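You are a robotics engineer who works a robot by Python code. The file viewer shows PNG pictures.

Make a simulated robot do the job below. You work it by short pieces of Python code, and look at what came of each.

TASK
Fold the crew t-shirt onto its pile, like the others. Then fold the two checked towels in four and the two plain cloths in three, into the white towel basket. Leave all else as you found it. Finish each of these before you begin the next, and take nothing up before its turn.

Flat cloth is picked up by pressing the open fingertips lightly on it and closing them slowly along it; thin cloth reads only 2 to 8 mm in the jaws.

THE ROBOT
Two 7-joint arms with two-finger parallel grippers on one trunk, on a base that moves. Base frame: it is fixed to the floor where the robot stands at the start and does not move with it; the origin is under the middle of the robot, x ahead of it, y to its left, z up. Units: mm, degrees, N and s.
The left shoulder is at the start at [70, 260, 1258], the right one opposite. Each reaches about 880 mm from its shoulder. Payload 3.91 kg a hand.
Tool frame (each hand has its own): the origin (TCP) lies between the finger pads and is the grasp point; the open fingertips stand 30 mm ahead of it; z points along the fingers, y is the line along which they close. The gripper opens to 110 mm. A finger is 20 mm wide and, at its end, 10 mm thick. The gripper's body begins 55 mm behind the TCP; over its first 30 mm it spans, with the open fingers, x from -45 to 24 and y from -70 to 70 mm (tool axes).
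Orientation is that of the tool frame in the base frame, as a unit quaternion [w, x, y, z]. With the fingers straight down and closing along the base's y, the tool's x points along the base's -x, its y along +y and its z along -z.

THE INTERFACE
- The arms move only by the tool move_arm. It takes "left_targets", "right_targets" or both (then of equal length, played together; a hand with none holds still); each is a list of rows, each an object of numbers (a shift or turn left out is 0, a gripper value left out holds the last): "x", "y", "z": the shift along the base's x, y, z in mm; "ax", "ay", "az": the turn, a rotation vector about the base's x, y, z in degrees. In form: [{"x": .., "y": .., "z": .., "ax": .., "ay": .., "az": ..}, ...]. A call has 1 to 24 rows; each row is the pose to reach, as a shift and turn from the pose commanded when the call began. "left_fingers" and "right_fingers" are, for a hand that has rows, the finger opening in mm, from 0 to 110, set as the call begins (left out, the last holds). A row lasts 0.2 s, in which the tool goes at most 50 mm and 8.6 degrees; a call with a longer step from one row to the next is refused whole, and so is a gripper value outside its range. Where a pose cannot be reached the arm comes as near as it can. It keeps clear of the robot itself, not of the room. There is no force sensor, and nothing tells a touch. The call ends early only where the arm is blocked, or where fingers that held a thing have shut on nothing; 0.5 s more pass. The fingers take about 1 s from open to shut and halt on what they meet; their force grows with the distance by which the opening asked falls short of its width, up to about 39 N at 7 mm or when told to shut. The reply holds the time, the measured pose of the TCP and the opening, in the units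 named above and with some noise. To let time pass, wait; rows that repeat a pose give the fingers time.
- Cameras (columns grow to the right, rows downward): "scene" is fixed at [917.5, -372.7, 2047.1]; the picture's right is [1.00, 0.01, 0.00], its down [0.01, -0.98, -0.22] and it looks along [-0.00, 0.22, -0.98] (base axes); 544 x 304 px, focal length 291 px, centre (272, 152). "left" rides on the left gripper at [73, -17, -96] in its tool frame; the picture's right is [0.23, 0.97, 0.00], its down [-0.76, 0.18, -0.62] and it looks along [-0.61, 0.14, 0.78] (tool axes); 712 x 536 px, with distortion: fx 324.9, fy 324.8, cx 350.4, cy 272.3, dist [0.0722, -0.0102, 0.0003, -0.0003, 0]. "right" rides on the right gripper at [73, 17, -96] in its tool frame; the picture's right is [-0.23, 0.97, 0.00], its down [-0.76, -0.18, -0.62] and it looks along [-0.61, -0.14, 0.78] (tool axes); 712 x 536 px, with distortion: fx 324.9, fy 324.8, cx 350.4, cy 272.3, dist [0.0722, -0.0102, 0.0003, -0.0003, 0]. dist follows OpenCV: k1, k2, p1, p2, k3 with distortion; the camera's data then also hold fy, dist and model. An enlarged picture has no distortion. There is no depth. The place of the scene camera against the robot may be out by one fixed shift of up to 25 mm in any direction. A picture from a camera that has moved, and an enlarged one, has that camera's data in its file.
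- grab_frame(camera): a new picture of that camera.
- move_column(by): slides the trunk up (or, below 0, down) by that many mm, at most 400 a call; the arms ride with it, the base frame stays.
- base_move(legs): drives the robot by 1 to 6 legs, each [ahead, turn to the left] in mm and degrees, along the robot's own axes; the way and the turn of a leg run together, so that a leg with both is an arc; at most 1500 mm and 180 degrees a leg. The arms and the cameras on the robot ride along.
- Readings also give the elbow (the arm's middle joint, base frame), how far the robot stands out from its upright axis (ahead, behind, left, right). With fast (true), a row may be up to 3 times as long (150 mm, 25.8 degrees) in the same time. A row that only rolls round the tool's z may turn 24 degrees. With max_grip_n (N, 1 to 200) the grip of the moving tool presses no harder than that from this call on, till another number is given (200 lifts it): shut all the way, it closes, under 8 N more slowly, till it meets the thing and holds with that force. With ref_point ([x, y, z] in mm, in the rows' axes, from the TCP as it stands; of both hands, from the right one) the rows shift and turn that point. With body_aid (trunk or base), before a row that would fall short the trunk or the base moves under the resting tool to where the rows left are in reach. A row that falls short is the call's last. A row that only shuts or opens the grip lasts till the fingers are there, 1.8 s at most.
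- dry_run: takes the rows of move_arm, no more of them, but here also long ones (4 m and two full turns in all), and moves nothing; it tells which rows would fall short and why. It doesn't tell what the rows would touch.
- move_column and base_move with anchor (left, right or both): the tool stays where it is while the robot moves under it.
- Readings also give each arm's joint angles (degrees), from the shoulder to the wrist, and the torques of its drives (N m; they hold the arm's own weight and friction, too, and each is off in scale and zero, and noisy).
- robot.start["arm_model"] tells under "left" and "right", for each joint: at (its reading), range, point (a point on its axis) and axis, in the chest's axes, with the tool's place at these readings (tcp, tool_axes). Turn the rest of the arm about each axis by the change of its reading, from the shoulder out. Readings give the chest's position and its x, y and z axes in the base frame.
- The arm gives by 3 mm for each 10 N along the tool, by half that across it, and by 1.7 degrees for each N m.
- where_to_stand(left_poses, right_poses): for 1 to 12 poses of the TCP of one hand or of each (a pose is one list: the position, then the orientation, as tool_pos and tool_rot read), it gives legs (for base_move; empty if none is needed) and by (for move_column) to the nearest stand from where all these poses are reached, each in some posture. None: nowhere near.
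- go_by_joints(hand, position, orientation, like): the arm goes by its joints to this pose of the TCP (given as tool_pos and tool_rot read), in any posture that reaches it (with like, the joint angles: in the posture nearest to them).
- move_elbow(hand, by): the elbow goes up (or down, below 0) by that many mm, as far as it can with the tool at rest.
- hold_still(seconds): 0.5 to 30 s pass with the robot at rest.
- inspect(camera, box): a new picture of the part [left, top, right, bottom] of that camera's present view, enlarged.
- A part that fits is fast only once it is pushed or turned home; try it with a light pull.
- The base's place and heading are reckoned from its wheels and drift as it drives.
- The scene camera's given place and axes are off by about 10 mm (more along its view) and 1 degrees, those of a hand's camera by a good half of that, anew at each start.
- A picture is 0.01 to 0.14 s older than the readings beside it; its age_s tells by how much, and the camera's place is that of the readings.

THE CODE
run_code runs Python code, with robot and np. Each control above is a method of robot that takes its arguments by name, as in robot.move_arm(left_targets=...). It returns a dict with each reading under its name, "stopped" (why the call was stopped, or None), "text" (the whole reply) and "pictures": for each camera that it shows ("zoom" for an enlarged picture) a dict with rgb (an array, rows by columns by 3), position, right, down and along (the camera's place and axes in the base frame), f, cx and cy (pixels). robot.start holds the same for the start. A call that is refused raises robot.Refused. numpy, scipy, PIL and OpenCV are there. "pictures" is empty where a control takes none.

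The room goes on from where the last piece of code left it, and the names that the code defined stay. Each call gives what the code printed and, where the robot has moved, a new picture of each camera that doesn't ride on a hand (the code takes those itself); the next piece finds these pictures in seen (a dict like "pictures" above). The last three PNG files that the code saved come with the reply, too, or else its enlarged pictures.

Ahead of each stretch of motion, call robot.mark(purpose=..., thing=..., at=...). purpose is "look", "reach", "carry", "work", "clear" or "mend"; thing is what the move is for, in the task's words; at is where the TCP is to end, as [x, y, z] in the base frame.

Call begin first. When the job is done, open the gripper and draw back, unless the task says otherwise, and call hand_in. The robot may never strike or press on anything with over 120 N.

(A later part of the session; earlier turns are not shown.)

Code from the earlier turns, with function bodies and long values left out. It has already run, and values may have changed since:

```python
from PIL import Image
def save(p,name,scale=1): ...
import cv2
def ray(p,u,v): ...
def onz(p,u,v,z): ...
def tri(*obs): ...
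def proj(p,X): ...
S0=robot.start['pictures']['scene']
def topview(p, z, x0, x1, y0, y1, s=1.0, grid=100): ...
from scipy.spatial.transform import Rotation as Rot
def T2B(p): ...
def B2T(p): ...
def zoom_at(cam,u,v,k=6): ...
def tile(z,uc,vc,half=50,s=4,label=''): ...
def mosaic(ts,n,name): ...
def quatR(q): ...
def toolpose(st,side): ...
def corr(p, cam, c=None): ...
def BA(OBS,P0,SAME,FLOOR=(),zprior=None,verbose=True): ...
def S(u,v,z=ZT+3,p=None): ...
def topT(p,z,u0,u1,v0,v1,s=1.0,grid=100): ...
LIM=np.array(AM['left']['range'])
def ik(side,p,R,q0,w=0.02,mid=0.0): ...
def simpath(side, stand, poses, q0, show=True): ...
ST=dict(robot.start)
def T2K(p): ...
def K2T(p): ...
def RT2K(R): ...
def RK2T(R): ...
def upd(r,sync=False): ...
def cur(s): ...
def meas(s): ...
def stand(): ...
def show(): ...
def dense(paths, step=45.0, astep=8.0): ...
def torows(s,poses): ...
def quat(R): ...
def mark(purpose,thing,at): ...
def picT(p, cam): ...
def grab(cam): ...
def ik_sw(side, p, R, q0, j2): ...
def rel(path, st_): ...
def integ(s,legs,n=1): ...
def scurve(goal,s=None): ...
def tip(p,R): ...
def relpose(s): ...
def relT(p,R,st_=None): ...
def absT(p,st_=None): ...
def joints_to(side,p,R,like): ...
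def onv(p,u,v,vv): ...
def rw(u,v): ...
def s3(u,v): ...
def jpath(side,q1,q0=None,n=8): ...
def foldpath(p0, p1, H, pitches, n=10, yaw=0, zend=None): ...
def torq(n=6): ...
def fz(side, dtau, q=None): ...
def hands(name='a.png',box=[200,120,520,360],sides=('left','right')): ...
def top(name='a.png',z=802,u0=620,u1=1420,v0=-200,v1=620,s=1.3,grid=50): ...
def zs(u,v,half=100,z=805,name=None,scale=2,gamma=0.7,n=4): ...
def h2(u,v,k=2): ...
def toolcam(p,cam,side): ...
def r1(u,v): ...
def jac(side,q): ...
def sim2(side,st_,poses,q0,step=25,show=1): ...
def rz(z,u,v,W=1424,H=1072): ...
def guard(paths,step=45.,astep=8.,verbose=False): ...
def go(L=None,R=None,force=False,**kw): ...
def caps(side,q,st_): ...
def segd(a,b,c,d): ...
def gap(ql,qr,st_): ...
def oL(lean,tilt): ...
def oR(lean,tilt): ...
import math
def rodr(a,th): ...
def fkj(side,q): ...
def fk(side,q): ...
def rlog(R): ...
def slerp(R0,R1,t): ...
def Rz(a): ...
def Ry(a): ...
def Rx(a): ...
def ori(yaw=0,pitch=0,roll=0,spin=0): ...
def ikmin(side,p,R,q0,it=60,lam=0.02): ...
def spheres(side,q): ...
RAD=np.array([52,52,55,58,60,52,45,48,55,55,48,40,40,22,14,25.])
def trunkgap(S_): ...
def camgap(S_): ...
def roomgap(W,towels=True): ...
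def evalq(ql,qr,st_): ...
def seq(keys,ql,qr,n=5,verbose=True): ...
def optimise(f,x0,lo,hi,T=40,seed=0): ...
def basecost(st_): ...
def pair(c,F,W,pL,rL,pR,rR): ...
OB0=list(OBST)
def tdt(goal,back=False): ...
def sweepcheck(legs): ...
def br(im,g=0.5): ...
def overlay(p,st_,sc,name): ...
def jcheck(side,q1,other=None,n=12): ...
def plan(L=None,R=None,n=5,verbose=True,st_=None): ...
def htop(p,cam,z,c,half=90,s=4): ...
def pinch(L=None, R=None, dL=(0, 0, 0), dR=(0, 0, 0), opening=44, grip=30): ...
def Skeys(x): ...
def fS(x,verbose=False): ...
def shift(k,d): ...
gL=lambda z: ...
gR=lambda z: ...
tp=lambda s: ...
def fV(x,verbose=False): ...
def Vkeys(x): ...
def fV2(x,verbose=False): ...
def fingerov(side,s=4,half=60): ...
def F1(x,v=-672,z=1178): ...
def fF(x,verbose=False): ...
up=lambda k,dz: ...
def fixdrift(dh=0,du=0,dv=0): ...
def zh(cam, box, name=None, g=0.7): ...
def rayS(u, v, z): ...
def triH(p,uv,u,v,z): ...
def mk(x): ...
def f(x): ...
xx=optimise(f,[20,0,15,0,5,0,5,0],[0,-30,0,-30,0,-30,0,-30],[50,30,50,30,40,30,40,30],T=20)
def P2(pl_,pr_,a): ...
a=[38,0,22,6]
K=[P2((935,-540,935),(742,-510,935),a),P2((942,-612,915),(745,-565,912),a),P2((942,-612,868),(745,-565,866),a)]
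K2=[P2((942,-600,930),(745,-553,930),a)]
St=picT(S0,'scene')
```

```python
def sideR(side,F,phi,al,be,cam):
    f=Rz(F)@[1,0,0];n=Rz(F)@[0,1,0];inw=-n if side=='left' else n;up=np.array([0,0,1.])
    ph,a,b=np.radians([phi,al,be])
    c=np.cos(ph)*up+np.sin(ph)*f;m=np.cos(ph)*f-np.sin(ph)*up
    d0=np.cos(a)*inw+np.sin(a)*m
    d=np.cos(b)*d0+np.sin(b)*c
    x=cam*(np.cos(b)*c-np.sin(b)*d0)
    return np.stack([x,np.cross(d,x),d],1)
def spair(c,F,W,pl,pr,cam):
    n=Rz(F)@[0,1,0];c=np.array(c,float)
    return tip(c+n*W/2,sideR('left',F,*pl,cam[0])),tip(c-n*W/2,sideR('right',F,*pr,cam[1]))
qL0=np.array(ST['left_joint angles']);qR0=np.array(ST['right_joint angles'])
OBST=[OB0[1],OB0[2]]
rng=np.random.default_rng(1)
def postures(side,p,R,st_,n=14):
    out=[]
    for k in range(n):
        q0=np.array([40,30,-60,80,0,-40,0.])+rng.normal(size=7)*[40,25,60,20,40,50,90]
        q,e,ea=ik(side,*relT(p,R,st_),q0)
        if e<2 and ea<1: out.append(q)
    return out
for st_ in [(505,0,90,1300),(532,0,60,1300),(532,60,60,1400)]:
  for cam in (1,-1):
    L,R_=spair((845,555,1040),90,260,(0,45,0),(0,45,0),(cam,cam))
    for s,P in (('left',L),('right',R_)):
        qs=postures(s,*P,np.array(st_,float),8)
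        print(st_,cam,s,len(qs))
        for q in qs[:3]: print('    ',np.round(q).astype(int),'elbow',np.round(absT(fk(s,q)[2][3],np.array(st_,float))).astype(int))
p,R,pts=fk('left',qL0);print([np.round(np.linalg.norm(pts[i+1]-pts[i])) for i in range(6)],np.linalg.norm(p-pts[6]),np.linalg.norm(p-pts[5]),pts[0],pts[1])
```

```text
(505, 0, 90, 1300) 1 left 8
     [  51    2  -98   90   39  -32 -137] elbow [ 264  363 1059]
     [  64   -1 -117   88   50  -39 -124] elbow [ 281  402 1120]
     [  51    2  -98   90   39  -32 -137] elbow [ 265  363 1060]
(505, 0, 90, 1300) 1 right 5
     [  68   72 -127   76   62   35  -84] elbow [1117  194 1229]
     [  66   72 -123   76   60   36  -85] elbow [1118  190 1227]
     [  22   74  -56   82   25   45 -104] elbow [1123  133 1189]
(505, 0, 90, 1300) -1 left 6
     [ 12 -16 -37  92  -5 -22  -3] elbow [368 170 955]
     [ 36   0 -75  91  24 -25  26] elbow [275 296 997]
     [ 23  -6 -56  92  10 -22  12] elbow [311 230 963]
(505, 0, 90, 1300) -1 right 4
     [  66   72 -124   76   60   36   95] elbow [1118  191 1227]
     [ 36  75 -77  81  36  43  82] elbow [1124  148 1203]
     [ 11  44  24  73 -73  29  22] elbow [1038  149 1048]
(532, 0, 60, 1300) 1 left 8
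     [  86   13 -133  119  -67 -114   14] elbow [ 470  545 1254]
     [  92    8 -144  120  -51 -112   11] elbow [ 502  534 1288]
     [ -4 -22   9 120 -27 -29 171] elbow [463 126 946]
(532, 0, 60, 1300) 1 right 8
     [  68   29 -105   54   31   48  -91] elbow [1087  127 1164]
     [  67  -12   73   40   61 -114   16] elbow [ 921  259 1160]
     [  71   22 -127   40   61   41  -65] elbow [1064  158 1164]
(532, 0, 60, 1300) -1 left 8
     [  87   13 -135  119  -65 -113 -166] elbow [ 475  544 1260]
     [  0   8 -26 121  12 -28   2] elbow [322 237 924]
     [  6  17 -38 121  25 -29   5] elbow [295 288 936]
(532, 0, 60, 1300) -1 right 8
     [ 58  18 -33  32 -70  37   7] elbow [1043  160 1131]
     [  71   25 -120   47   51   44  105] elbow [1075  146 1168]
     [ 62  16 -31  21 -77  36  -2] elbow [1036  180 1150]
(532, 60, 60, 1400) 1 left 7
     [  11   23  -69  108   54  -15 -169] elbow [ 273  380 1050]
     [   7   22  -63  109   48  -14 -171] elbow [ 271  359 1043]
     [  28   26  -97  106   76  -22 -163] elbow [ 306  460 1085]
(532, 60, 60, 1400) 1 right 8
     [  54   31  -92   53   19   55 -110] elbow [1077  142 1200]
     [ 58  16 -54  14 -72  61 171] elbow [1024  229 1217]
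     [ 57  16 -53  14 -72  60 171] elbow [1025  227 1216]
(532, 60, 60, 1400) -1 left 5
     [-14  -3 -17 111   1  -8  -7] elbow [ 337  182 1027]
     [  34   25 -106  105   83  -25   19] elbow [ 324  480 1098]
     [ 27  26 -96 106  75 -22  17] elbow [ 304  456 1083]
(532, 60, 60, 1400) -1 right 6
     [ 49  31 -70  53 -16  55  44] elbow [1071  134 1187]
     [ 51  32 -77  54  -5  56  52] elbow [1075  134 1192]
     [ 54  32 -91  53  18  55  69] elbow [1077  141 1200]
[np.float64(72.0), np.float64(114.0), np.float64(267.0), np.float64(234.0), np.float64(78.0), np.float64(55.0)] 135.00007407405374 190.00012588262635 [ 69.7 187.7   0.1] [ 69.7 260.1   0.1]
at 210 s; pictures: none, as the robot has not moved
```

```python
LT=480.;WG=262.
def swq(side,P,st_,q0,j3):
    p,R=relT(*P,st_);q=np.array(q0,float);q[2]=j3
    q,e,a=ikmin(side,p,R,q,it=80);return q
def mk1(x):
    st_=np.array(x[:4]);F1,uc,v0=x[4:7];aL,aR,bL,bR=x[7:11]
    c=(-1,-1)
    G=spair((845,555,1040),90,WG,(0,aL,bL),(0,aR,bR),c)
    pre=tuple((g[0]-60*g[1][:,2],g[1]) for g in G)
    f=Rz(F1)@[1,0,0];o=np.array([uc,v0,0])
    K=[pre,G,spair((845,420,1170),90,WG,(x[11],aL,x[12]),(x[13],aR,x[14]),c),
       spair((uc,x[15],x[16]),(90+F1)/2,WG,(x[17],x[18],x[19]),(x[20],x[21],x[22]),c),
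       spair(o+[0,0,795+LT],F1,WG,(x[17],x[18],x[19]),(x[20],x[21],x[22]),c),
       spair(o+f*255+[0,0,1020],F1,WG,(90,x[23],x[24]),(90,x[25],x[26]),c),
       spair(o+[0,0,815],F1,WG,(90,x[27],x[28]),(90,x[29],x[30]),c)]
    return st_,K
def f1(x,verbose=False):
    st_,K=mk1(x)
    ql=swq('left',K[0][0],st_,[10,10,-40,100,10,-20,5],x[31]);qr=swq('right',K[0][1],st_,[50,30,-70,55,-10,55,50],x[32])
    c,out=seq([(st_,a,b) for a,b in K],ql,qr,n=3,verbose=verbose)
    d=math.hypot(565-x[15],x[16]-1272)
    c+=basecost(st_)+0.3*max(0,370-d)+0.15*abs(x[4]-90)+0.2*(abs(x[7]-40)+abs(x[8]-40))+0.15*(abs(x[9])+abs(x[10]))
    c+=0.05*(abs(x[17]-90)+abs(x[20]-90)+abs(x[11]-50)+abs(x[13]-50))+0.05*(abs(x[18]-45)+abs(x[21]-45))+0.2*(abs(x[27]-50)+abs(x[29]-50))+0.05*np.abs(x[[12,14,19,22,24,26,28,30]]).sum()+0.03*(abs(x[23]-45)+abs(x[25]-45))
    for ql,qr in out: c+=sum(3*max(0,-5-q[1]) for q in (ql,qr))
    return c
x0=np.array([520,20,70,1330, 90,860,180, 40,45,0,0, 50,0,50,0, 220,1370, 90,45,0,90,45,0, 45,0,45,0, 50,0,50,0, -60,-70],float)
lo=[430,-200,30,1150, 55,820,20, 25,25,-20,-20, 0,-30,0,-30, 100,1300, 40,10,-30,40,10,-30, 20,-30,20,-30, 42,-10,42,-10, -130,-130]
hi=[560,100,100,1425, 100,1050,250, 55,55,25,25, 90,30,90,30, 320,1500, 130,70,40,130,70,40, 70,40,70,40, 65,35,65,35, 0,0]
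x1=optimise(f1,x0,lo,hi,T=100);print(np.round(x1).astype(int).tolist());f1(x1,True)
```

```text
evals 3393 cost 101.6
[466, 35, 63, 1419, 92, 917, 250, 37, 43, -13, -10, 50, -3, 63, -11, 264, 1300, 108, 17, 10, 40, 45, -19, 64, 40, 34, 40, 42, 13, 58, 2, -130, -108]
[ 466   35   63 1419] L [ 32  28 -91 113  52 -37  23] R [ 59  33 -89  31  -4  74  57] {'gap': 339, 'trunk': 108, 'cam': 82, 'room': 114, 'lim': 28, 'j4': 30} err 0 jump 0
[ 466   35   63 1419] L [ 36  24 -89 101  44 -36  34] R [ 59  27 -89  29  -4  70  57] {'gap': 248, 'trunk': 99, 'cam': 83, 'room': 86, 'lim': 26, 'j4': 28} err 0 jump 3
[ 466   35   63 1419] L [ 34  12 -76 134  51 -81  41] R [  99   40 -118   66  -58   61   83] {'gap': 249, 'trunk': 71, 'cam': 46, 'room': 99, 'lim': 9, 'j4': 58} err 0 jump 29
[ 466   35   63 1419] L [ 39  -9 -75 137  28 -91 117] R [ 126   67 -124   86  -74   59   61] {'gap': 202, 'trunk': 29, 'cam': 57, 'room': 131, 'lim': 6, 'j4': 77} err 0 jump 27
[ 466   35   63 1419] L [ 44  -5 -80 136   9 -87 142] R [ 124   69 -124   87  -73   58   59] {'gap': 198, 'trunk': 25, 'cam': 90, 'room': 111, 'lim': 7, 'j4': 86} err 0 jump 9
[ 466   35   63 1419] L [ 47   1 -85  91  12 -91 112] R [ 66  33 -97  32 -23  65 111] {'gap': 242, 'trunk': 46, 'cam': 64, 'room': 83, 'lim': 17, 'j4': 31} err 0 jump 32
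[ 466   35   63 1419] L [  31   -6 -119   72   30  -48  135] R [  62   35 -134   40  -27   54   91] {'gap': 243, 'trunk': 27, 'cam': 69, 'room': 74, 'lim': 12, 'j4': 36} err 0 jump 17
at 210 s; pictures: none, as the robot has not moved
```

```python
def carry(P,s0,s1):
    p,R=relT(*P,s0);return absT(p,s1),Rz(s1[2])@R
def after(s,legs,dz=0): return np.r_[integ(s[:3],legs,4)[-1],s[3]+dz]
def mk1(x):
    st_=np.array(x[:4]);F1,uc,v0=x[4:7];aL,aR,bL,bR=x[7:11]
    c=(-1,-1)
    G=spair((845,555,1040),90,WG,(0,aL,bL),(0,aR,bR),c)
    pre=tuple((g[0]-60*g[1][:,2],g[1]) for g in G)
    f=Rz(F1)@[1,0,0];o=np.array([uc,v0,0])
    s2=after(st_,[(x[33],x[34])])
    H=spair((x[35],x[15],x[16]),x[36],WG,(x[17],x[18],x[19]),(x[20],x[21],x[22]),c)
    H2=tuple(carry(P,st_,s2) for P in H)
    K=[(st_,*pre),(st_,*G),(st_,*spair((835,440,1150),85,WG,(x[11],aL,x[12]),(x[13],aR,x[14]),c)),(st_,*H),(s2,*H2),
       (s2,*spair(o+[0,0,795+LT],F1,WG,(x[17],x[18],x[19]),(x[20],x[21],x[22]),c)),
       (s2,*spair(o+f*255+[0,0,1020],F1,WG,(x[37],x[23],x[24]),(x[38],x[25],x[26]),c)),
       (s2,*spair(o+[0,0,815],F1,WG,(90,x[27],x[28]),(90,x[29],x[30]),c))]
    return K
def f1(x,verbose=False):
    K=mk1(x);st_=K[0][0];s2=K[-1][0]
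    ql=swq('left',K[0][1],st_,[10,10,-40,100,10,-20,5],x[31]);qr=swq('right',K[0][2],st_,[50,30,-70,55,-10,55,50],x[32])
    c,out=seq(K,ql,qr,n=4,verbose=verbose)
    m=(K[4][1][0]+K[4][2][0])/2;d=math.hypot(565-m[1],m[2]-1272)
    F1,uc,v0=x[4:7];n=Rz(F1)@[0,1,0]
    umin=uc-abs(n[0])*165
    c+=basecost(st_)+basecost(s2)+0.3*max(0,380-d)+0.2*max(0,40-F1)+0.5*max(0,690-umin)+0.3*max(0,-140-(v0-abs(n[1])*165))+0.2*(abs(x[7]-40)+abs(x[8]-40))+0.15*(abs(x[9])+abs(x[10]))+0.05*abs(x[35]-830)+0.3*max(0,60-x[36])
    c+=0.05*(abs(x[17]-90)+abs(x[20]-90)+abs(x[11]-50)+abs(x[13]-50)+abs(x[37]-90)+abs(x[38]-90))+0.05*(abs(x[18]-45)+abs(x[21]-45))+0.2*(abs(x[27]-50)+abs(x[29]-50))+0.05*np.abs(x[[12,14,19,22,24,26,28,30]]).sum()+0.03*(abs(x[23]-45)+abs(x[25]-45))+0.01*abs(x[33])
    for ql,qr in out: c+=sum(3*max(0,-5-q[1]) for q in (ql,qr))
    return c
x0=np.array([530,30,60,1350, 35,880,120, 40,45,0,0, 50,0,50,0, 350,1300, 90,35,0,90,35,0, 45,0,45,0, 50,0,50,0, -70,-80, 0,-35, 810,65, 90,90],float)
lo=[400,-200,30,1150, 0,750,-100, 25,25,-20,-20, 0,-30,0,-30, 200,1290, 40,0,-30,40,0,-30, 20,-30,20,-30, 42,-10,42,-10, -130,-130, -200,-80, 740,45, 50,50]
hi=[560,100,100,1425, 70,1100,300, 55,55,25,25, 90,30,90,30, 420,1420, 130,70,40,130,70,40, 70,40,70,40, 65,35,65,35, 0,0, 200,0, 920,100, 120,120]
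x1=optimise(f1,x0,lo,hi,T=200);print(np.round(x1).astype(int).tolist());f1(x1,True)
```

```text
evals 6123 cost 16.9
[512, -52, 84, 1411, 35, 911, 72, 25, 45, -2, -3, 61, -3, 52, 0, 308, 1290, 92, 36, -12, 91, 43, 0, 47, 33, 57, 17, 50, 0, 50, -2, -122, -85, -20, -33, 832, 67, 90, 89]
[ 512  -52   84 1411] L [ 44  19 -86  80  17   5  50] R [ 36  53 -61  51   3  62  59] {'gap': 347, 'trunk': 90, 'cam': 94, 'room': 105, 'lim': 42, 'j4': 50} err 0 jump 0
[ 512  -52   84 1411] L [ 46  10 -85  67  15   8  51] R [ 40  48 -63  49   1  58  58] {'gap': 250, 'trunk': 71, 'cam': 95, 'room': 79, 'lim': 32, 'j4': 49} err 0 jump 3
[ 512  -52   84 1411] L [ 59  18 -71 100 -34 -12 124] R [ 52  78 -61  99 -38  28  99] {'gap': 249, 'trunk': 82, 'cam': 96, 'room': 58, 'lim': 37, 'j4': 70} err 0 jump 20
[ 512  -52   84 1411] L [ 85   4 -67  83 -68  29 157] R [ 63 100 -48 123 -60  44 151] {'gap': 245, 'trunk': 71, 'cam': 72, 'room': 53, 'lim': 15, 'j4': 83} err 0 jump 14
[ 505  -70   50 1411] L [ 85   4 -67  83 -68  29 157] R [ 63 100 -48 123 -60  44 151] {'gap': 236, 'trunk': 71, 'cam': 72, 'room': 77, 'lim': 11, 'j4': 83} err 0 jump 4
[ 505  -70   50 1411] L [ 79  14 -63 100 -68  25 164] R [ 64 100 -51 134 -52  38 160] {'gap': 249, 'trunk': 75, 'cam': 73, 'room': 46, 'lim': 8, 'j4': 88} err 0 jump 4
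[ 505  -70   50 1411] L [ 62   1 -81  61 -29 -12 124] R [ 52  64 -64  87 -48   3 124] {'gap': 245, 'trunk': 59, 'cam': 89, 'room': 38, 'lim': 16, 'j4': 60} err 0 jump 15
[ 505  -70   50 1411] L [ 47   6 -93  65 -39   0 119] R [ 22  63 -74  87 -26  14 112] {'gap': 244, 'trunk': 64, 'cam': 101, 'room': 53, 'lim': 27, 'j4': 64} err 0 jump 8
at 210 s; pictures: none, as the robot has not moved
```

```python
S_now=stand();LEG=[[-26,141.]];S1=after(S_now,LEG);print(S1)
x1[:4]=S1;x1[34]=-32
K1=mk1(x1);qLd=np.array([44,19,-86,80,17,5,50.]);qRd=np.array([36,53,-61,51,3,62,59.])
OBST=list(OB0)+[([835,-540,850],[150,180,45])]
def mkT(x):
    A=(tip(absT([x[0],x[1],x[2]-S1[3]],S1),sideR('left',S1[2],x[3],x[4],x[5],-1)),tip(absT([x[6],x[7],x[8]-S1[3]],S1),sideR('right',S1[2],x[9],x[10],x[11],-1)))
    A0=tuple(carry(P,S1,S_now) for P in A)
    C=(cur('left'),cur('right'))
    M=tuple(((c[0]+a[0])/2+x[12+3*i:15+3*i],slerp(c[1],a[1],0.5)) for i,(c,a) in enumerate(zip(C,A0)))
    return [(S_now,*C),(S_now,*M),(S_now,*A0),(after(S_now,[[-13,70.5]]),*(carry(P,S1,after(S_now,[[-13,70.5]])) for P in A)),(S1,*A),K1[0]]
def fT(x,verbose=False):
    K=mkT(x)
    c,out=seq([K[0],K[1],K[2]],qL0,qR0,n=5,verbose=verbose)
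    ql,qr=out[-1];a,b=spheres('left',ql),spheres('right',qr)
    g=min(min(roomgap(absT(a,t)),roomgap(absT(b,t))) for t in [np.r_[t,S1[3]] for t in integ(S_now[:3],LEG,10)])
    c2,o2=seq([K[4],K[5]],ql,qr,n=5,verbose=verbose)
    if verbose: print('sweep gap',g)
    ln=sum(np.linalg.norm(K[i][j][0]-K[i+1][j][0]) for i in (0,1,4) for j in (1,2))
    an=sum(np.degrees(Rot.from_matrix(K[i][j][1]@K[i+1][j][1].T).magnitude()) for i in (0,1,4) for j in (1,2))
    for q2 in out+o2: c+=sum(3*max(0,-5-q[1]) for q in q2)
    return c+c2+max(0,70-g)+0.15*(np.abs(o2[-1][0]-qLd).sum()+np.abs(o2[-1][1]-qRd).sum())+0.01*ln+0.03*an
x0=[480,0,1080,0,30,0, 430,-300,1080,0,45,0, 0,0,30,0,0,30]
xT=optimise(fT,x0,[300,-150,980,-30,10,-60, 250,-500,980,-30,20,-60]+[-120]*6,[620,250,1250,90,90,30, 600,-150,1250,90,110,30]+[150]*6,T=80)
print(np.round(xT).astype(int).tolist());fT(xT,True)
```

```text
[ 512.3  -42.4   82.3 1422.3]
evals 3982 cost 45.9
[553, -34, 1026, -12, 46, -20, 505, -379, 980, 10, 108, -29, -5, 9, 2, -70, 17, 1]
[ 532  -38  -59 1422] L [  69   14 -107   64  -23  -19   10] R [ 24   4 -37  90 -22 -92  -2] {'gap': 112, 'trunk': 60, 'cam': 11, 'room': 28, 'lim': 22, 'j4': 63} err 0 jump 0
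[ 532  -38  -59 1422] L [ 56  26 -95  88  -2 -24  26] R [  6  38 -39 120  -1 -77  27] {'gap': 156, 'trunk': 72, 'cam': 14, 'room': 34, 'lim': 23, 'j4': 69} err 0 jump 9
[ 532  -38  -59 1422] L [ 36  24 -88  97  28 -22  32] R [ 12  47 -59 116  52 -65  33] {'gap': 259, 'trunk': 100, 'cam': 47, 'room': 57, 'lim': 24, 'j4': 90} err 0 jump 14
[ 512  -42   82 1422] L [ 36  24 -88  97  28 -22  32] R [ 12  47 -59 116  52 -65  33] {'gap': 265, 'trunk': 100, 'cam': 58, 'room': 73, 'lim': 28, 'j4': 96} err 0 jump 0
[ 512  -42   82 1422] L [ 42  20 -86  81  19   5  49] R [ 36  52 -62  49   3  64  58] {'gap': 289, 'trunk': 92, 'cam': 88, 'room': 24, 'lim': 31, 'j4': 48} err 0 jump 30
sweep gap 70.83859830975804
at 210 s; pictures: none, as the robot has not moved
```

```python
KT=mkT(xT)
mark('reach','green checked towel',[845,555,1040])
go(L=[KT[1][1],KT[2][1]],R=[KT[1][2],KT[2][2]],step=45,lf=40,rf=40)
OBST=list(OB0)
Image.fromarray(zs(840,-540,220,z=875,scale=2)).save('c.png')
LEG=[[-26,138.]]
g,col=sweepcheck(LEG)
assert g>50 and col<618
r=upd(robot.base_move(legs=LEG),True);show()
hands('a.png',None)
```

```text
l pos [ 794.7 -498.9 1032.6] err [-0.7  0.5  1.1] z-axis [-18 -96 -20] w 40.2 q [ 37  24 -88  97  29 -22  32] elbow [1011  -81 1137]
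r pos [ 465.3 -642.2  998.7] err [-0.5  0.9  0.3] z-axis [ 15 -77 -61] w 40.0 q [ 16  49 -65 116  55 -66  35] elbow [ 159 -443 1166]
stand [ 531.8  -38.3  -58.7 1422. ] t 212.7
legs [[-26, 138.0]] room gap 60 column u 606 end [512.  -42.   79.3]
l pos [ 658.   468.4 1032.2] err [0. 0. 0.] z-axis [ 82  54 -20] w 40.2 q [ 37  24 -88  97  29 -22  32] elbow [ 207  332 1136]
r pos [990.5 332.  998.6] err [0. 0. 0.] z-axis [ 45  65 -61] w 40.0 q [ 15  49 -65 116  54 -66  35] elbow [1060  -26 1166]
stand [ 513.   -41.2   75.3 1421.9] t 218.8
at 219 s; pictures: scene, c.png, a.png
```

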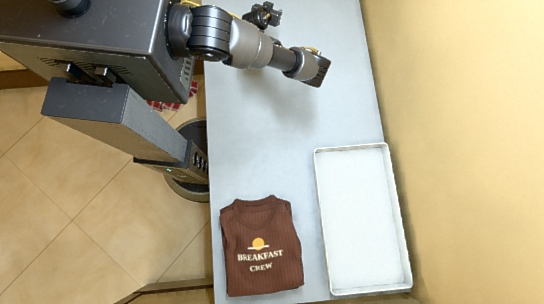

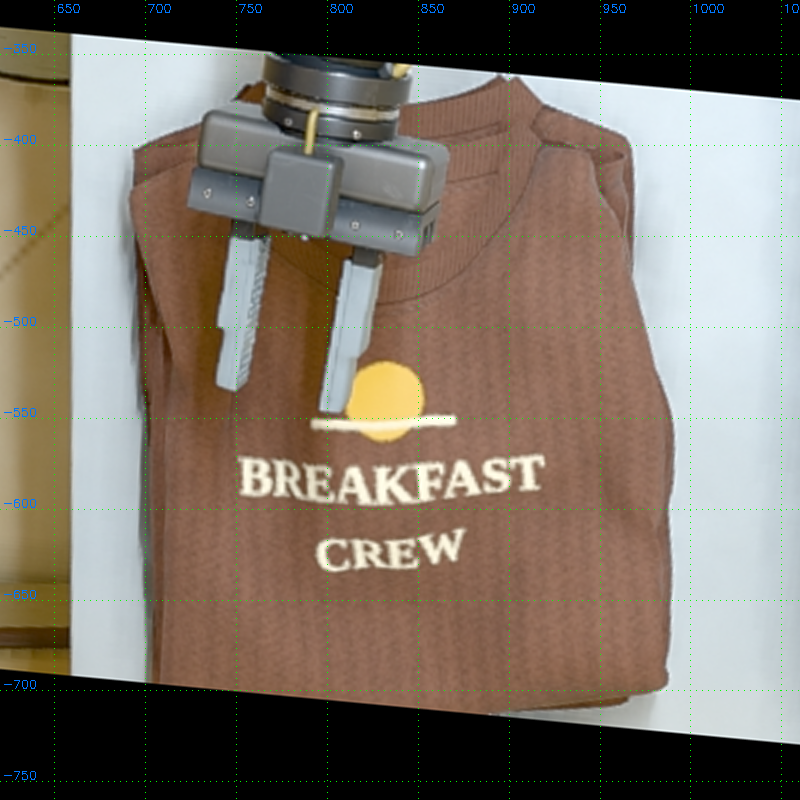

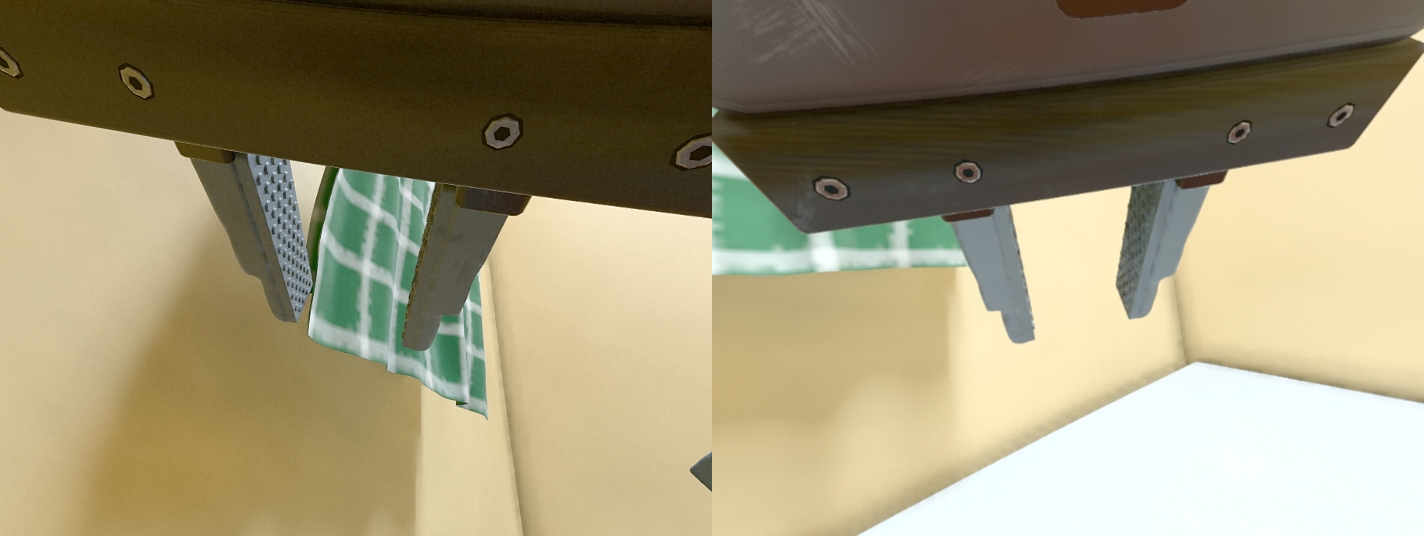

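```python
def edges(cam):
    p=grab(cam);q=picT(p,cam)
    im=(255*(np.asarray(p['rgb'])/255.)**0.7).astype('uint8').copy()
    L_=[[(1405,622,800),(1405,-783,800)],[(1405,622,800),(643,622,800)],[(643,622,800),(643,-783,800)],[(643,-783,800),(1405,-783,800)]]
    for a,b in L_:
        P=np.linspace(a,b,120);d=(P-q['position'])@q['along'];rr=np.linalg.norm(P-q['position'],axis=1)
        for u,v in proj(q,P[d>0.45*rr]):
            if 0<=u<712 and 0<=v<536: im[int(v),int(u)]=(255,0,0)
    return np.rot90(im,2)
pr=picT(grab('right'),'right')
print(onz(pr,*r1(484,362),800),onz(pr,*r1(146,535),800),onz(pr,*r1(711,402),800))
try: mosaic([fingerov('right',3,120)],1,'c.png')
except Exception as e: print(e)
z=robot.inspect(camera='scene',box=[150,0,350,112])['pictures']['zoom'];Image.fromarray(z['rgb']).resize((1088,608)).save('b.png')
```

```text
[1434.5  563.6  800. ] [937.3 596.3 800. ] [1429.4  300.6  800. ]
right mm per shown px 0.223
at 219 s; pictures: c.png, b.png
```

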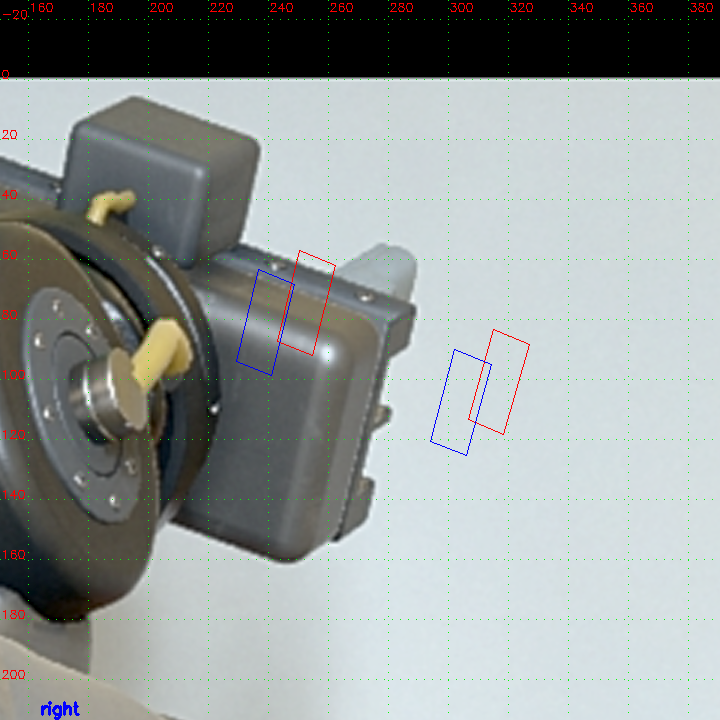

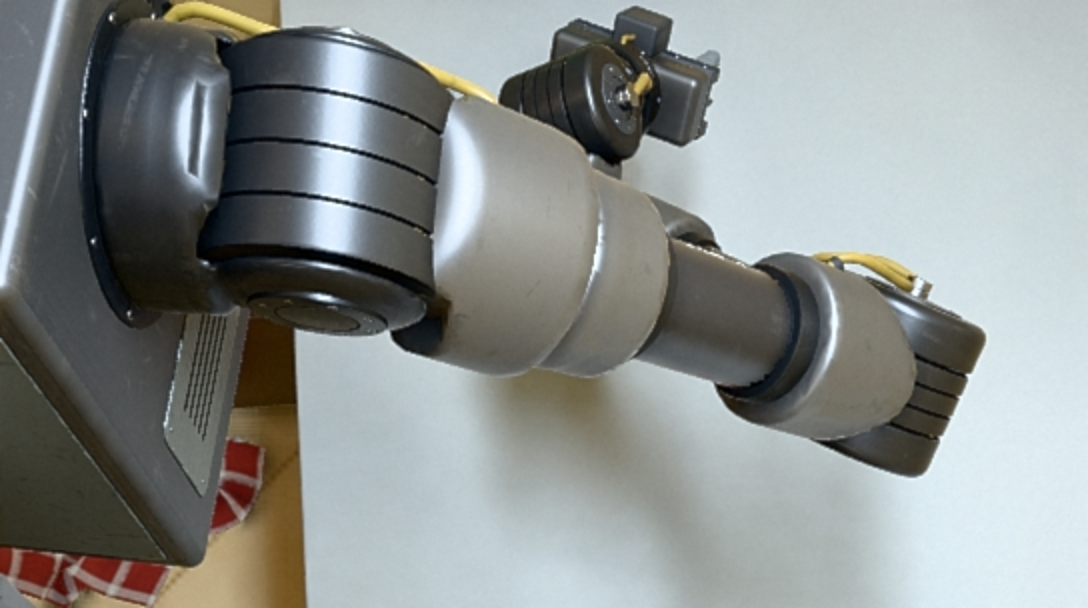

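```python
fixdrift(3.2);show()
mosaic([fingerov('right',3,120)],1,'c.png')
def zz(cam,box,n=1,g=0.7):
    b=[712-box[2],536-box[3],712-box[0],536-box[1]]
    p=robot.inspect(camera=cam,box=b)['pictures']['zoom']
    return picT(p,cam)
def up(p,g=0.7): return np.ascontiguousarray((255*(np.rot90(np.asarray(p['rgb']),2)/255.)**g).astype('uint8'))
def ru(p,u,v):
    h,w=p['rgb'].shape[:2];return (p,w-1-u,h-1-v)
def gridim(im,st=50):
    im=im.copy()
    for x in range(0,im.shape[1],st): im[::5,x]=(255,0,255);cv2.putText(im,str(x),(x+2,10),0,0.35,(255,0,0),1)
    for y in range(0,im.shape[0],st): im[y,::5]=(255,0,255);cv2.putText(im,str(y),(2,y-2),0,0.35,(255,0,0),1)
    return im
zl=zz('left',[230,160,570,430]);zr=zz('right',[0,120,330,370])
Image.fromarray(np.hstack([gridim(up(zl)),gridim(up(zr))])).save('a.png')
```

```text
l pos [ 629.3  475.7 1032.2] err [0. 0. 0.] z-axis [ 79  59 -20] w 40.2 q [ 37  24 -88  97  29 -22  32] elbow [ 187  315 1136]
r pos [968.9 358.1 998.6] err [0. 0. 0.] z-axis [ 41  67 -61] w 40.0 q [ 15  49 -65 116  54 -66  35] elbow [1058    4 1166]
stand [ 513.   -41.2   78.5 1421.9] t 218.8
right mm per shown px 0.224
at 219 s; pictures: c.png, a.png
```

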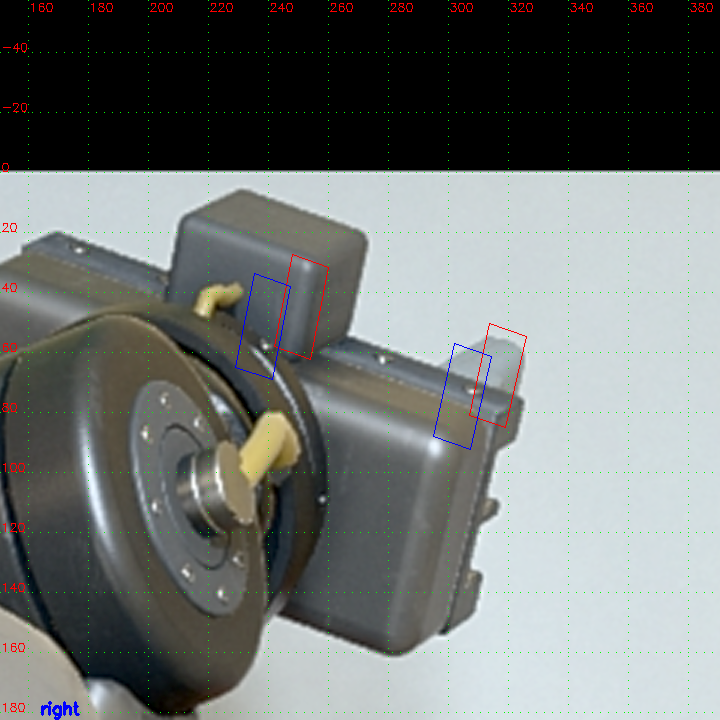

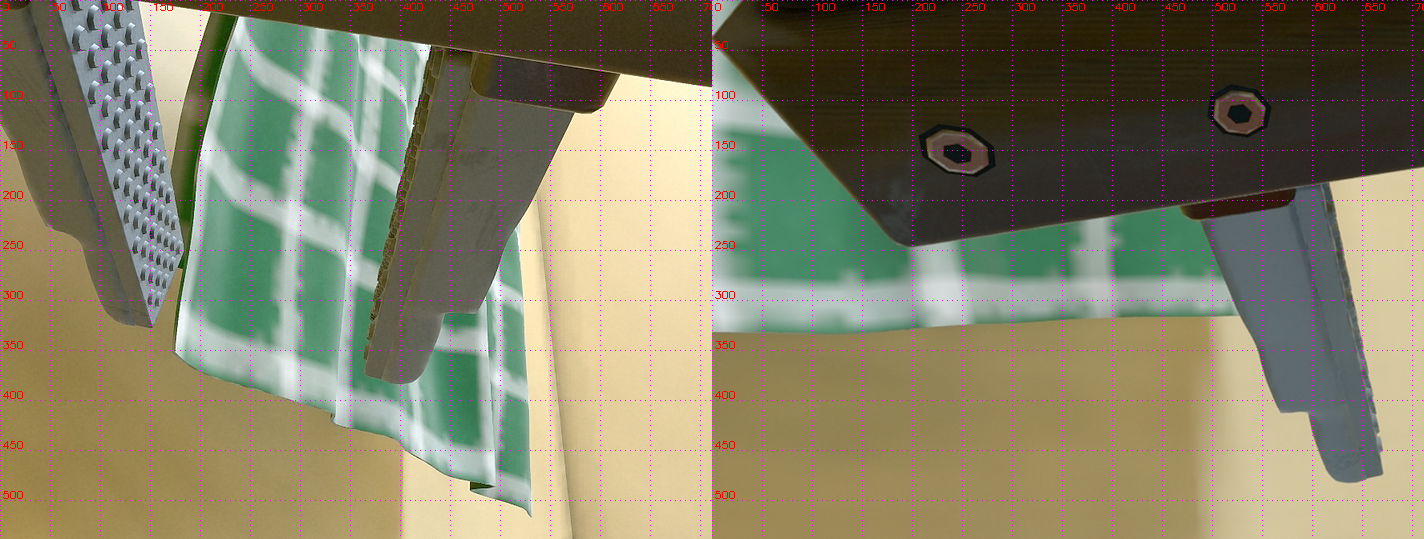

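```python
for nm,uv in (('near',(175,352)),('far',(530,515)),('back end',(181,268))):
    for vv in (540,555,570,585):
        X=onv(*ru(zl,*uv),vv);pp=proj(zr,X)[0];h,w=zr['rgb'].shape[:2]
        print(nm,np.round(X),'in right',np.round([w-1-pp[0],h-1-pp[1]]))
for uv in ((0,332),(230,326),(385,317),(525,316)):
    print(uv,[np.round(onv(*ru(zr,*uv),vv)) for vv in (545,565)])
print(zl['position'],zr['position'])
```

```text
near [ 673.  540. 1026.] in right [-1946.   478.]
near [ 686.  555. 1031.] in right [-1447.   414.]
near [ 700.  570. 1036.] in right [-1101.   371.]
near [ 714.  585. 1041.] in right [-848.  339.]
far [ 935.  540. 1009.] in right [369. 340.]
far [ 979.  555. 1012.] in right [485. 320.]
far [1024.  570. 1015.] in right [573. 305.]
far [1068.  585. 1018.] in right [642. 293.]
back end [ 670.  540. 1048.] in right [-2034.   304.]
back end [ 683.  555. 1056.] in right [-1518.   255.]
back end [ 697.  570. 1064.] in right [-1163.   222.]
back end [ 710.  585. 1071.] in right [-903.  197.]
(0, 332) [array([ 845.,  545., 1023.]), array([ 842.,  565., 1025.])]
(230, 326) [array([ 897.,  545., 1019.]), array([ 897.,  565., 1020.])]
(385, 317) [array([ 942.,  545., 1016.]), array([ 945.,  565., 1018.])]
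(525, 316) [array([ 992.,  545., 1011.]), array([ 999.,  565., 1012.])]
[557.3 411.9 983.3] [ 894.2  261.4 1000. ]
at 219 s; pictures: none, as the robot has not moved
```

```python
CL=np.array([686,555,1031.]);CR=np.array([1000,562,1013.])
OBST=[OB0[1],OB0[2]]
S1=stand();qL0=np.array(ST['left_joint angles']);qR0=np.array(ST['right_joint angles'])
def mk1(x):
    st_=S1;F1,uc,v0=x[4:7];aL,aR,bL,bR=x[7:11]
    c=(-1,-1)
    G=(tip(CL+[27,0,15],sideR('left',90,0,aL,bL,-1)),tip(CR+[-27,0,17],sideR('right',90,0,aR,bR,-1)))
    pre=tuple((g[0]-70*g[1][:,2],g[1]) for g in G)
    f=Rz(F1)@[1,0,0];o=np.array([uc,v0,0])
    s2=after(st_,[(x[33],x[34])])
    H=spair((x[35],x[15],x[16]),x[36],WG,(x[17],x[18],x[19]),(x[20],x[21],x[22]),c)
    H2=tuple(carry(P,st_,s2) for P in H)
    K=[(st_,cur('left'),cur('right')),(st_,*pre),(st_,*G),(st_,*spair((835,440,1150),85,WG,(x[11],aL,x[12]),(x[13],aR,x[14]),c)),(st_,*H),(s2,*H2),
       (s2,*spair(o+[0,0,795+LT],F1,WG,(x[17],x[18],x[19]),(x[20],x[21],x[22]),c)),
       (s2,*spair(o+f*255+[0,0,1020],F1,WG,(x[37],x[23],x[24]),(x[38],x[25],x[26]),c)),
       (s2,*spair(o+[0,0,815],F1,WG,(90,x[27],x[28]),(90,x[29],x[30]),c))]
    return K
def f1(x,verbose=False):
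    K=mk1(x);st_=K[0][0];s2=K[-1][0]
    c,out=seq(K,qL0,qR0,n=5,verbose=verbose)
    m=(K[5][1][0]+K[5][2][0])/2;d=math.hypot(565-m[1],m[2]-1272)
    F1,uc,v0=x[4:7];n=Rz(F1)@[0,1,0]
    umin=uc-abs(n[0])*165
    c+=basecost(s2)+0.3*max(0,390-d)+0.2*max(0,40-F1)+0.5*max(0,690-umin)+0.3*max(0,-140-(v0-abs(n[1])*165))+0.2*(abs(x[7]-40)+abs(x[8]-40))+0.15*(abs(x[9])+abs(x[10]))+0.05*abs(x[35]-830)+0.3*max(0,60-x[36])
    c+=0.05*(abs(x[17]-90)+abs(x[20]-90)+abs(x[11]-50)+abs(x[13]-50)+abs(x[37]-90)+abs(x[38]-90))+0.05*(abs(x[18]-45)+abs(x[21]-45))+0.2*(abs(x[27]-50)+abs(x[29]-50))+0.05*np.abs(x[[12,14,19,22,24,26,28,30]]).sum()+0.03*(abs(x[23]-45)+abs(x[25]-45))+0.01*abs(x[33])
    for ql,qr in out: c+=sum(3*max(0,-5-q[1]) for q in (ql,qr))
    return c
lo=[400,-200,30,1150, 0,750,-100, 25,25,-20,-20, 0,-30,0,-30, 200,1290, 40,0,-30,40,0,-30, 20,-30,20,-30, 42,-10,42,-10, -130,-130, -200,-80, 740,45, 50,50]
hi=[560,100,100,1425, 70,1100,300, 55,55,25,25, 90,30,90,30, 420,1420, 130,70,40,130,70,40, 70,40,70,40, 65,35,65,35, 0,0, 200,0, 920,100, 120,120]
x1=optimise(f1,x1,lo,hi,T=100);print(np.round(x1).astype(int).tolist());f1(x1,True)
```

```text
evals 2565 cost 24.9
[503, -59, 82, 1408, 32, 915, 66, 26, 51, 0, -4, 64, 0, 51, 0, 321, 1290, 96, 42, -15, 91, 42, -1, 45, 26, 45, 17, 50, -1, 50, 0, -130, -55, -23, -32, 831, 63, 88, 88]
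[ 513  -41   78 1422] L [ 37  25 -88  98  29 -22  32] R [ 15  49 -65 116  55 -66  35] {'gap': 265, 'trunk': 101, 'cam': 58, 'room': 148, 'lim': 27, 'j4': 97} err 0 jump 0
[ 513  -41   78 1422] L [ 39  26 -86  86  24   3  47] R [ 37  51 -66  56   8  52  60] {'gap': 287, 'trunk': 102, 'cam': 86, 'room': 111, 'lim': 31, 'j4': 56} err 0 jump 27
[ 513  -41   78 1422] L [ 42  16 -85  74  22   5  50] R [ 42  43 -68  51   6  49  59] {'gap': 247, 'trunk': 83, 'cam': 99, 'room': 81, 'lim': 38, 'j4': 50} err 0 jump 2
[ 513  -41   78 1422] L [ 56  25 -73 108 -28 -19 128] R [ 61  73 -69 102 -40  18 100] {'gap': 247, 'trunk': 92, 'cam': 101, 'room': 61, 'lim': 36, 'j4': 68} err 0 jump 18
[ 513  -41   78 1422] L [ 91   5 -75  76 -72  39 153] R [ 74  91 -57 123 -62  39 155] {'gap': 243, 'trunk': 72, 'cam': 76, 'room': 46, 'lim': 11, 'j4': 75} err 0 jump 13
[ 503  -61   46 1422] L [ 91   5 -75  76 -72  39 153] R [ 74  91 -57 123 -62  39 155] {'gap': 236, 'trunk': 72, 'cam': 76, 'room': 103, 'lim': 11, 'j4': 75} err 0 jump 4
[ 503  -61   46 1422] L [ 84  12 -69  94 -71  32 163] R [ 72  96 -60 133 -54  36 160] {'gap': 248, 'trunk': 75, 'cam': 76, 'room': 78, 'lim': 8, 'j4': 79} err 0 jump 3
[ 503  -61   46 1422] L [ 65   1 -86  53 -30   0 125] R [ 54  64 -77  81 -30  18 126] {'gap': 246, 'trunk': 58, 'cam': 88, 'room': 48, 'lim': 15, 'j4': 53} err 0 jump 14
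[ 503  -61   46 1422] L [ 49   6 -97  60 -38   6 120] R [ 30  61 -88  86 -17  15 116] {'gap': 246, 'trunk': 62, 'cam': 98, 'room': 43, 'lim': 26, 'j4': 58} err 0 jump 5
at 219 s; pictures: none, as the robot has not moved
```

```python
K1=mk1(x1)
pl0,pr0=zl,zr
mark('reach','green checked towel',[845,555,1040])
go(L=[K1[1][1]],R=[K1[1][2]],lf=64,rf=70,astep=8)
zl=zz('left',[180,150,540,430]);zr=zz('right',[170,150,530,430])
Image.fromarray(np.hstack([gridim(up(zl)),gridim(up(zr))])).save('a.png')
hands('b.png',None)
```

```text
l pos [ 623.6  512.2 1046.4] err [0.4 1.3 0.1] z-axis [90 44 -1] w 64.4 q [ 39  26 -85  86  24   3  47] elbow [ 182  327 1149]
r pos [1036.   484.7 1036.9] err [ 0.8  0.6 -0.5] z-axis [-62  78  -8] w 70.2 q [ 36  50 -64  55   6  52  59] elbow [1081   84 1218]
stand [ 513.   -41.2   78.5 1422. ] t 222.0
at 222 s; pictures: scene, a.png, b.png
```

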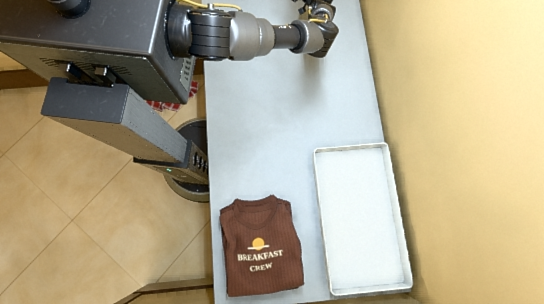

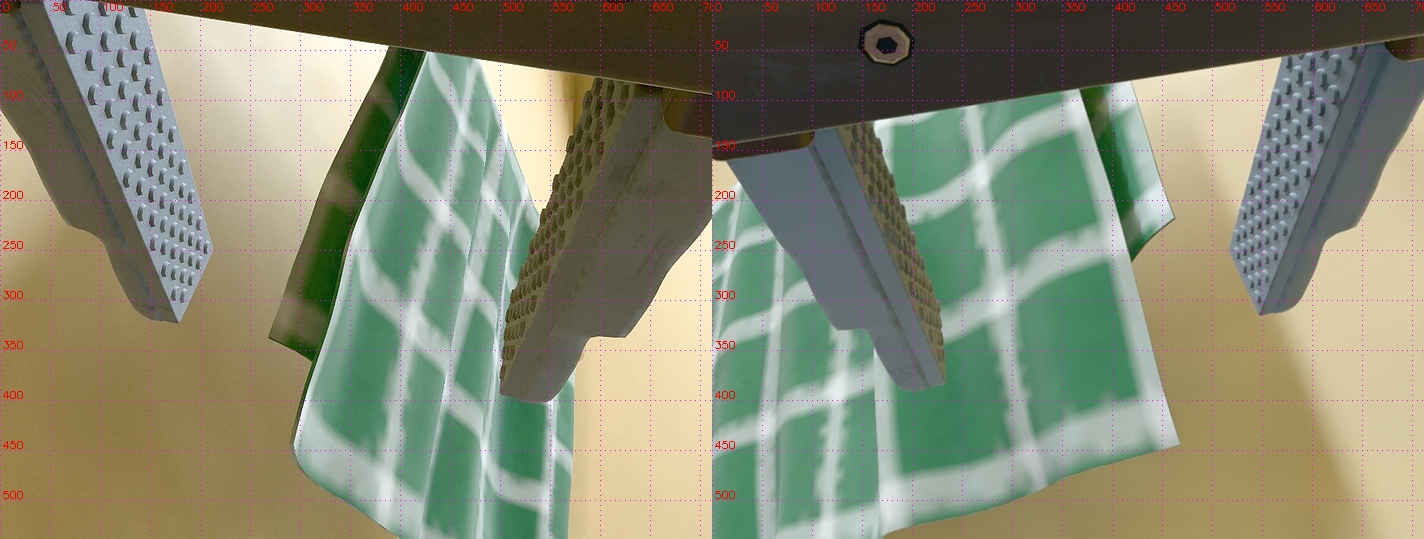

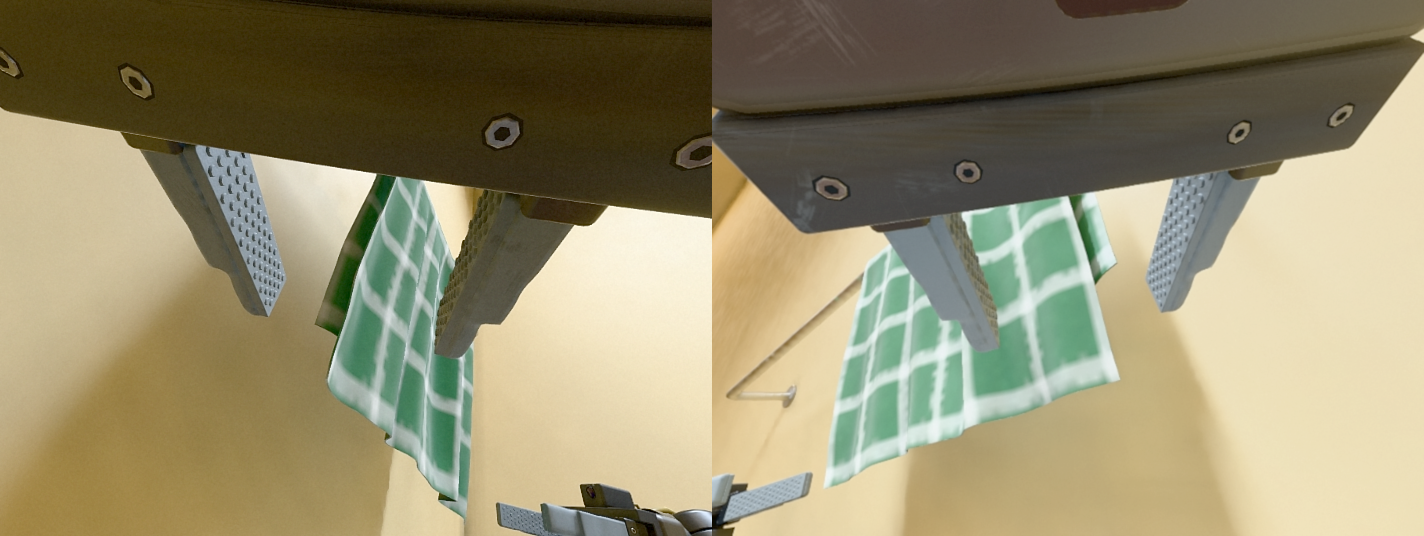

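```python
fl=picT(grab('left'),'left');fr=picT(grab('right'),'right')
print('near',tri(ru(zl,292,447),ru(fr,112,487)),tri(ru(zl,292,447),ru(fr,112,487),ru(pl0,175,352)))
print('far',tri(ru(zr,468,444),ru(fl,465,522)),tri(ru(zr,468,444),ru(pl0,530,515)))
for vv in (565,575,585): print(np.round(onv(*ru(zl,269,338),vv)),np.round(onv(*ru(zr,463,218),vv)))
# stripes along the near edge for the check size
for uv in ((292,447),(345,255),(385,140)): print(np.round(onv(*ru(zl,*uv),556)))
for uv in ((468,444),(410,237),(375,110)): print(np.round(onv(*ru(zr,*uv),562)))
```

```text
near (array([ 684.8,  552.9, 1030.7]), [np.float64(1.0054577613752613), np.float64(1.0054577613754192)]) (array([ 684.8,  553. , 1030.5]), [np.float64(0.7929233683491741), np.float64(1.2188588623285523), np.float64(0.42801687362184027)])
far (array([ 999.3,  560.1, 1014. ]), [np.float64(0.17726477233988105), np.float64(0.1772647723399735)]) (array([ 998.7,  561.4, 1013.5]), [np.float64(0.6117357226464334), np.float64(0.611735722646122)])
[ 676.  565. 1056.] [1020.  565. 1083.]
[ 688.  575. 1063.] [1016.  575. 1089.]
[ 699.  585. 1070.] [1013.  585. 1095.]
[ 688.  556. 1031.]
[ 686.  556. 1091.]
[ 689.  556. 1145.]
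[ 998.  562. 1014.]
[1001.  562. 1085.]
[1003.  562. 1145.]
at 222 s; pictures: none, as the robot has not moved
```

```python
CL=np.array([685,553,1029.]);CR=np.array([999,560,1014.])
K1=mk1(x1)
go(L=[K1[2][1]],R=[K1[2][2]],step=30,quiet=True)
hands('a.png',None)
go(L=[K1[2][1]],R=[K1[2][2]],lf=0,rf=0,max_grip_n=30)
hands('b.png',None)
```

```text
l pos [ 685.6  540.5 1043.6] err [ 0.5  0.7 -0.5] z-axis [90 44 -1] w 1.8 q [ 42  16 -85  73  22   5  50] elbow [ 250  340 1147]
r pos [ 990.4  537.6 1032.5] err [-0.3  1.  -0.7] z-axis [-62  78  -8] w 2.1 q [ 41  43 -66  51   3  48  57] elbow [1053  129 1208]
stand [ 513.   -41.2   78.5 1422. ] t 226.3
at 227 s; pictures: scene, a.png, b.png
```

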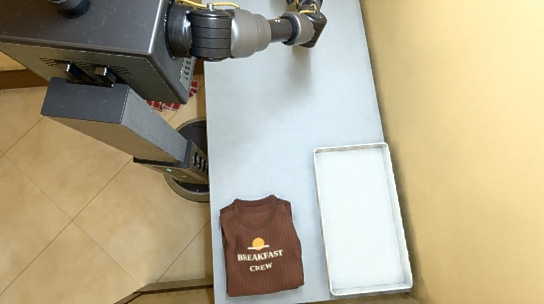

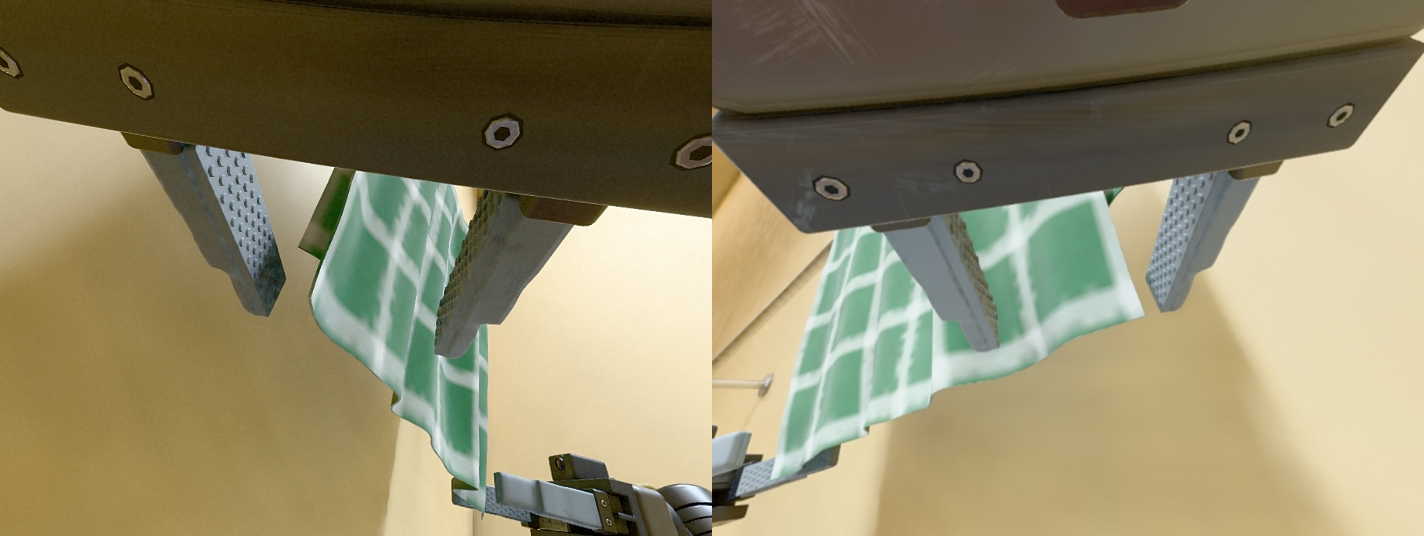

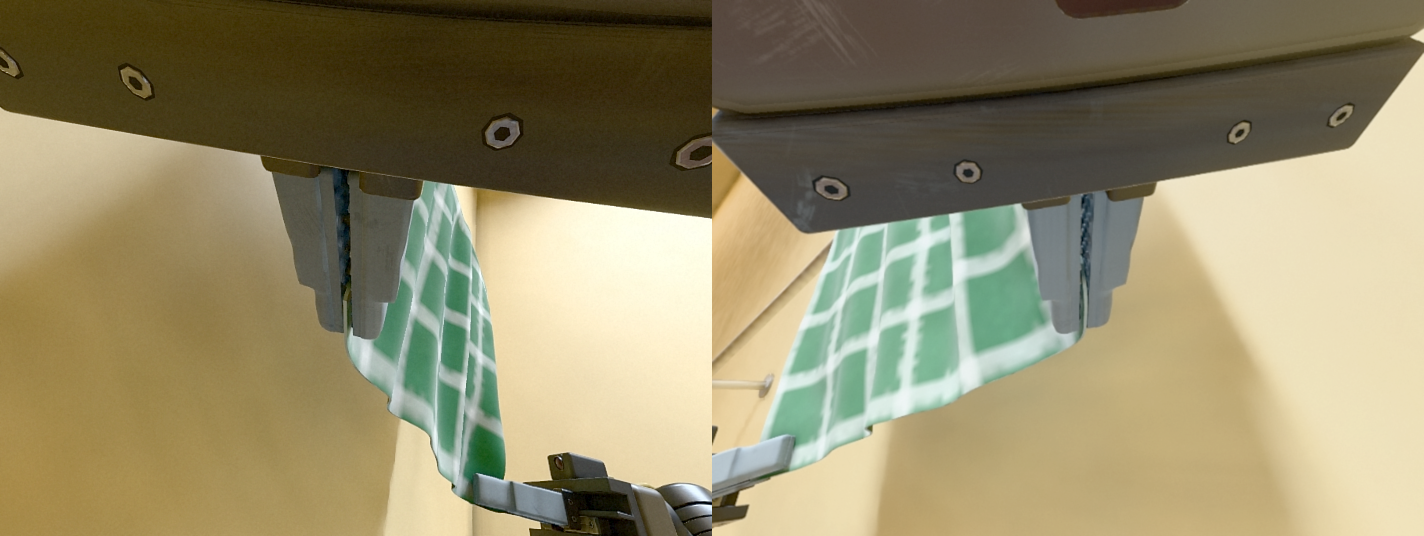

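```python
zl=zz('left',[300,290,560,520]);zr=zz('right',[40,270,400,500])
Image.fromarray(np.hstack([gridim(up(zl)),gridim(up(zr))])).save('a.png')
```

```text
at 227 s; pictures: a.png
```

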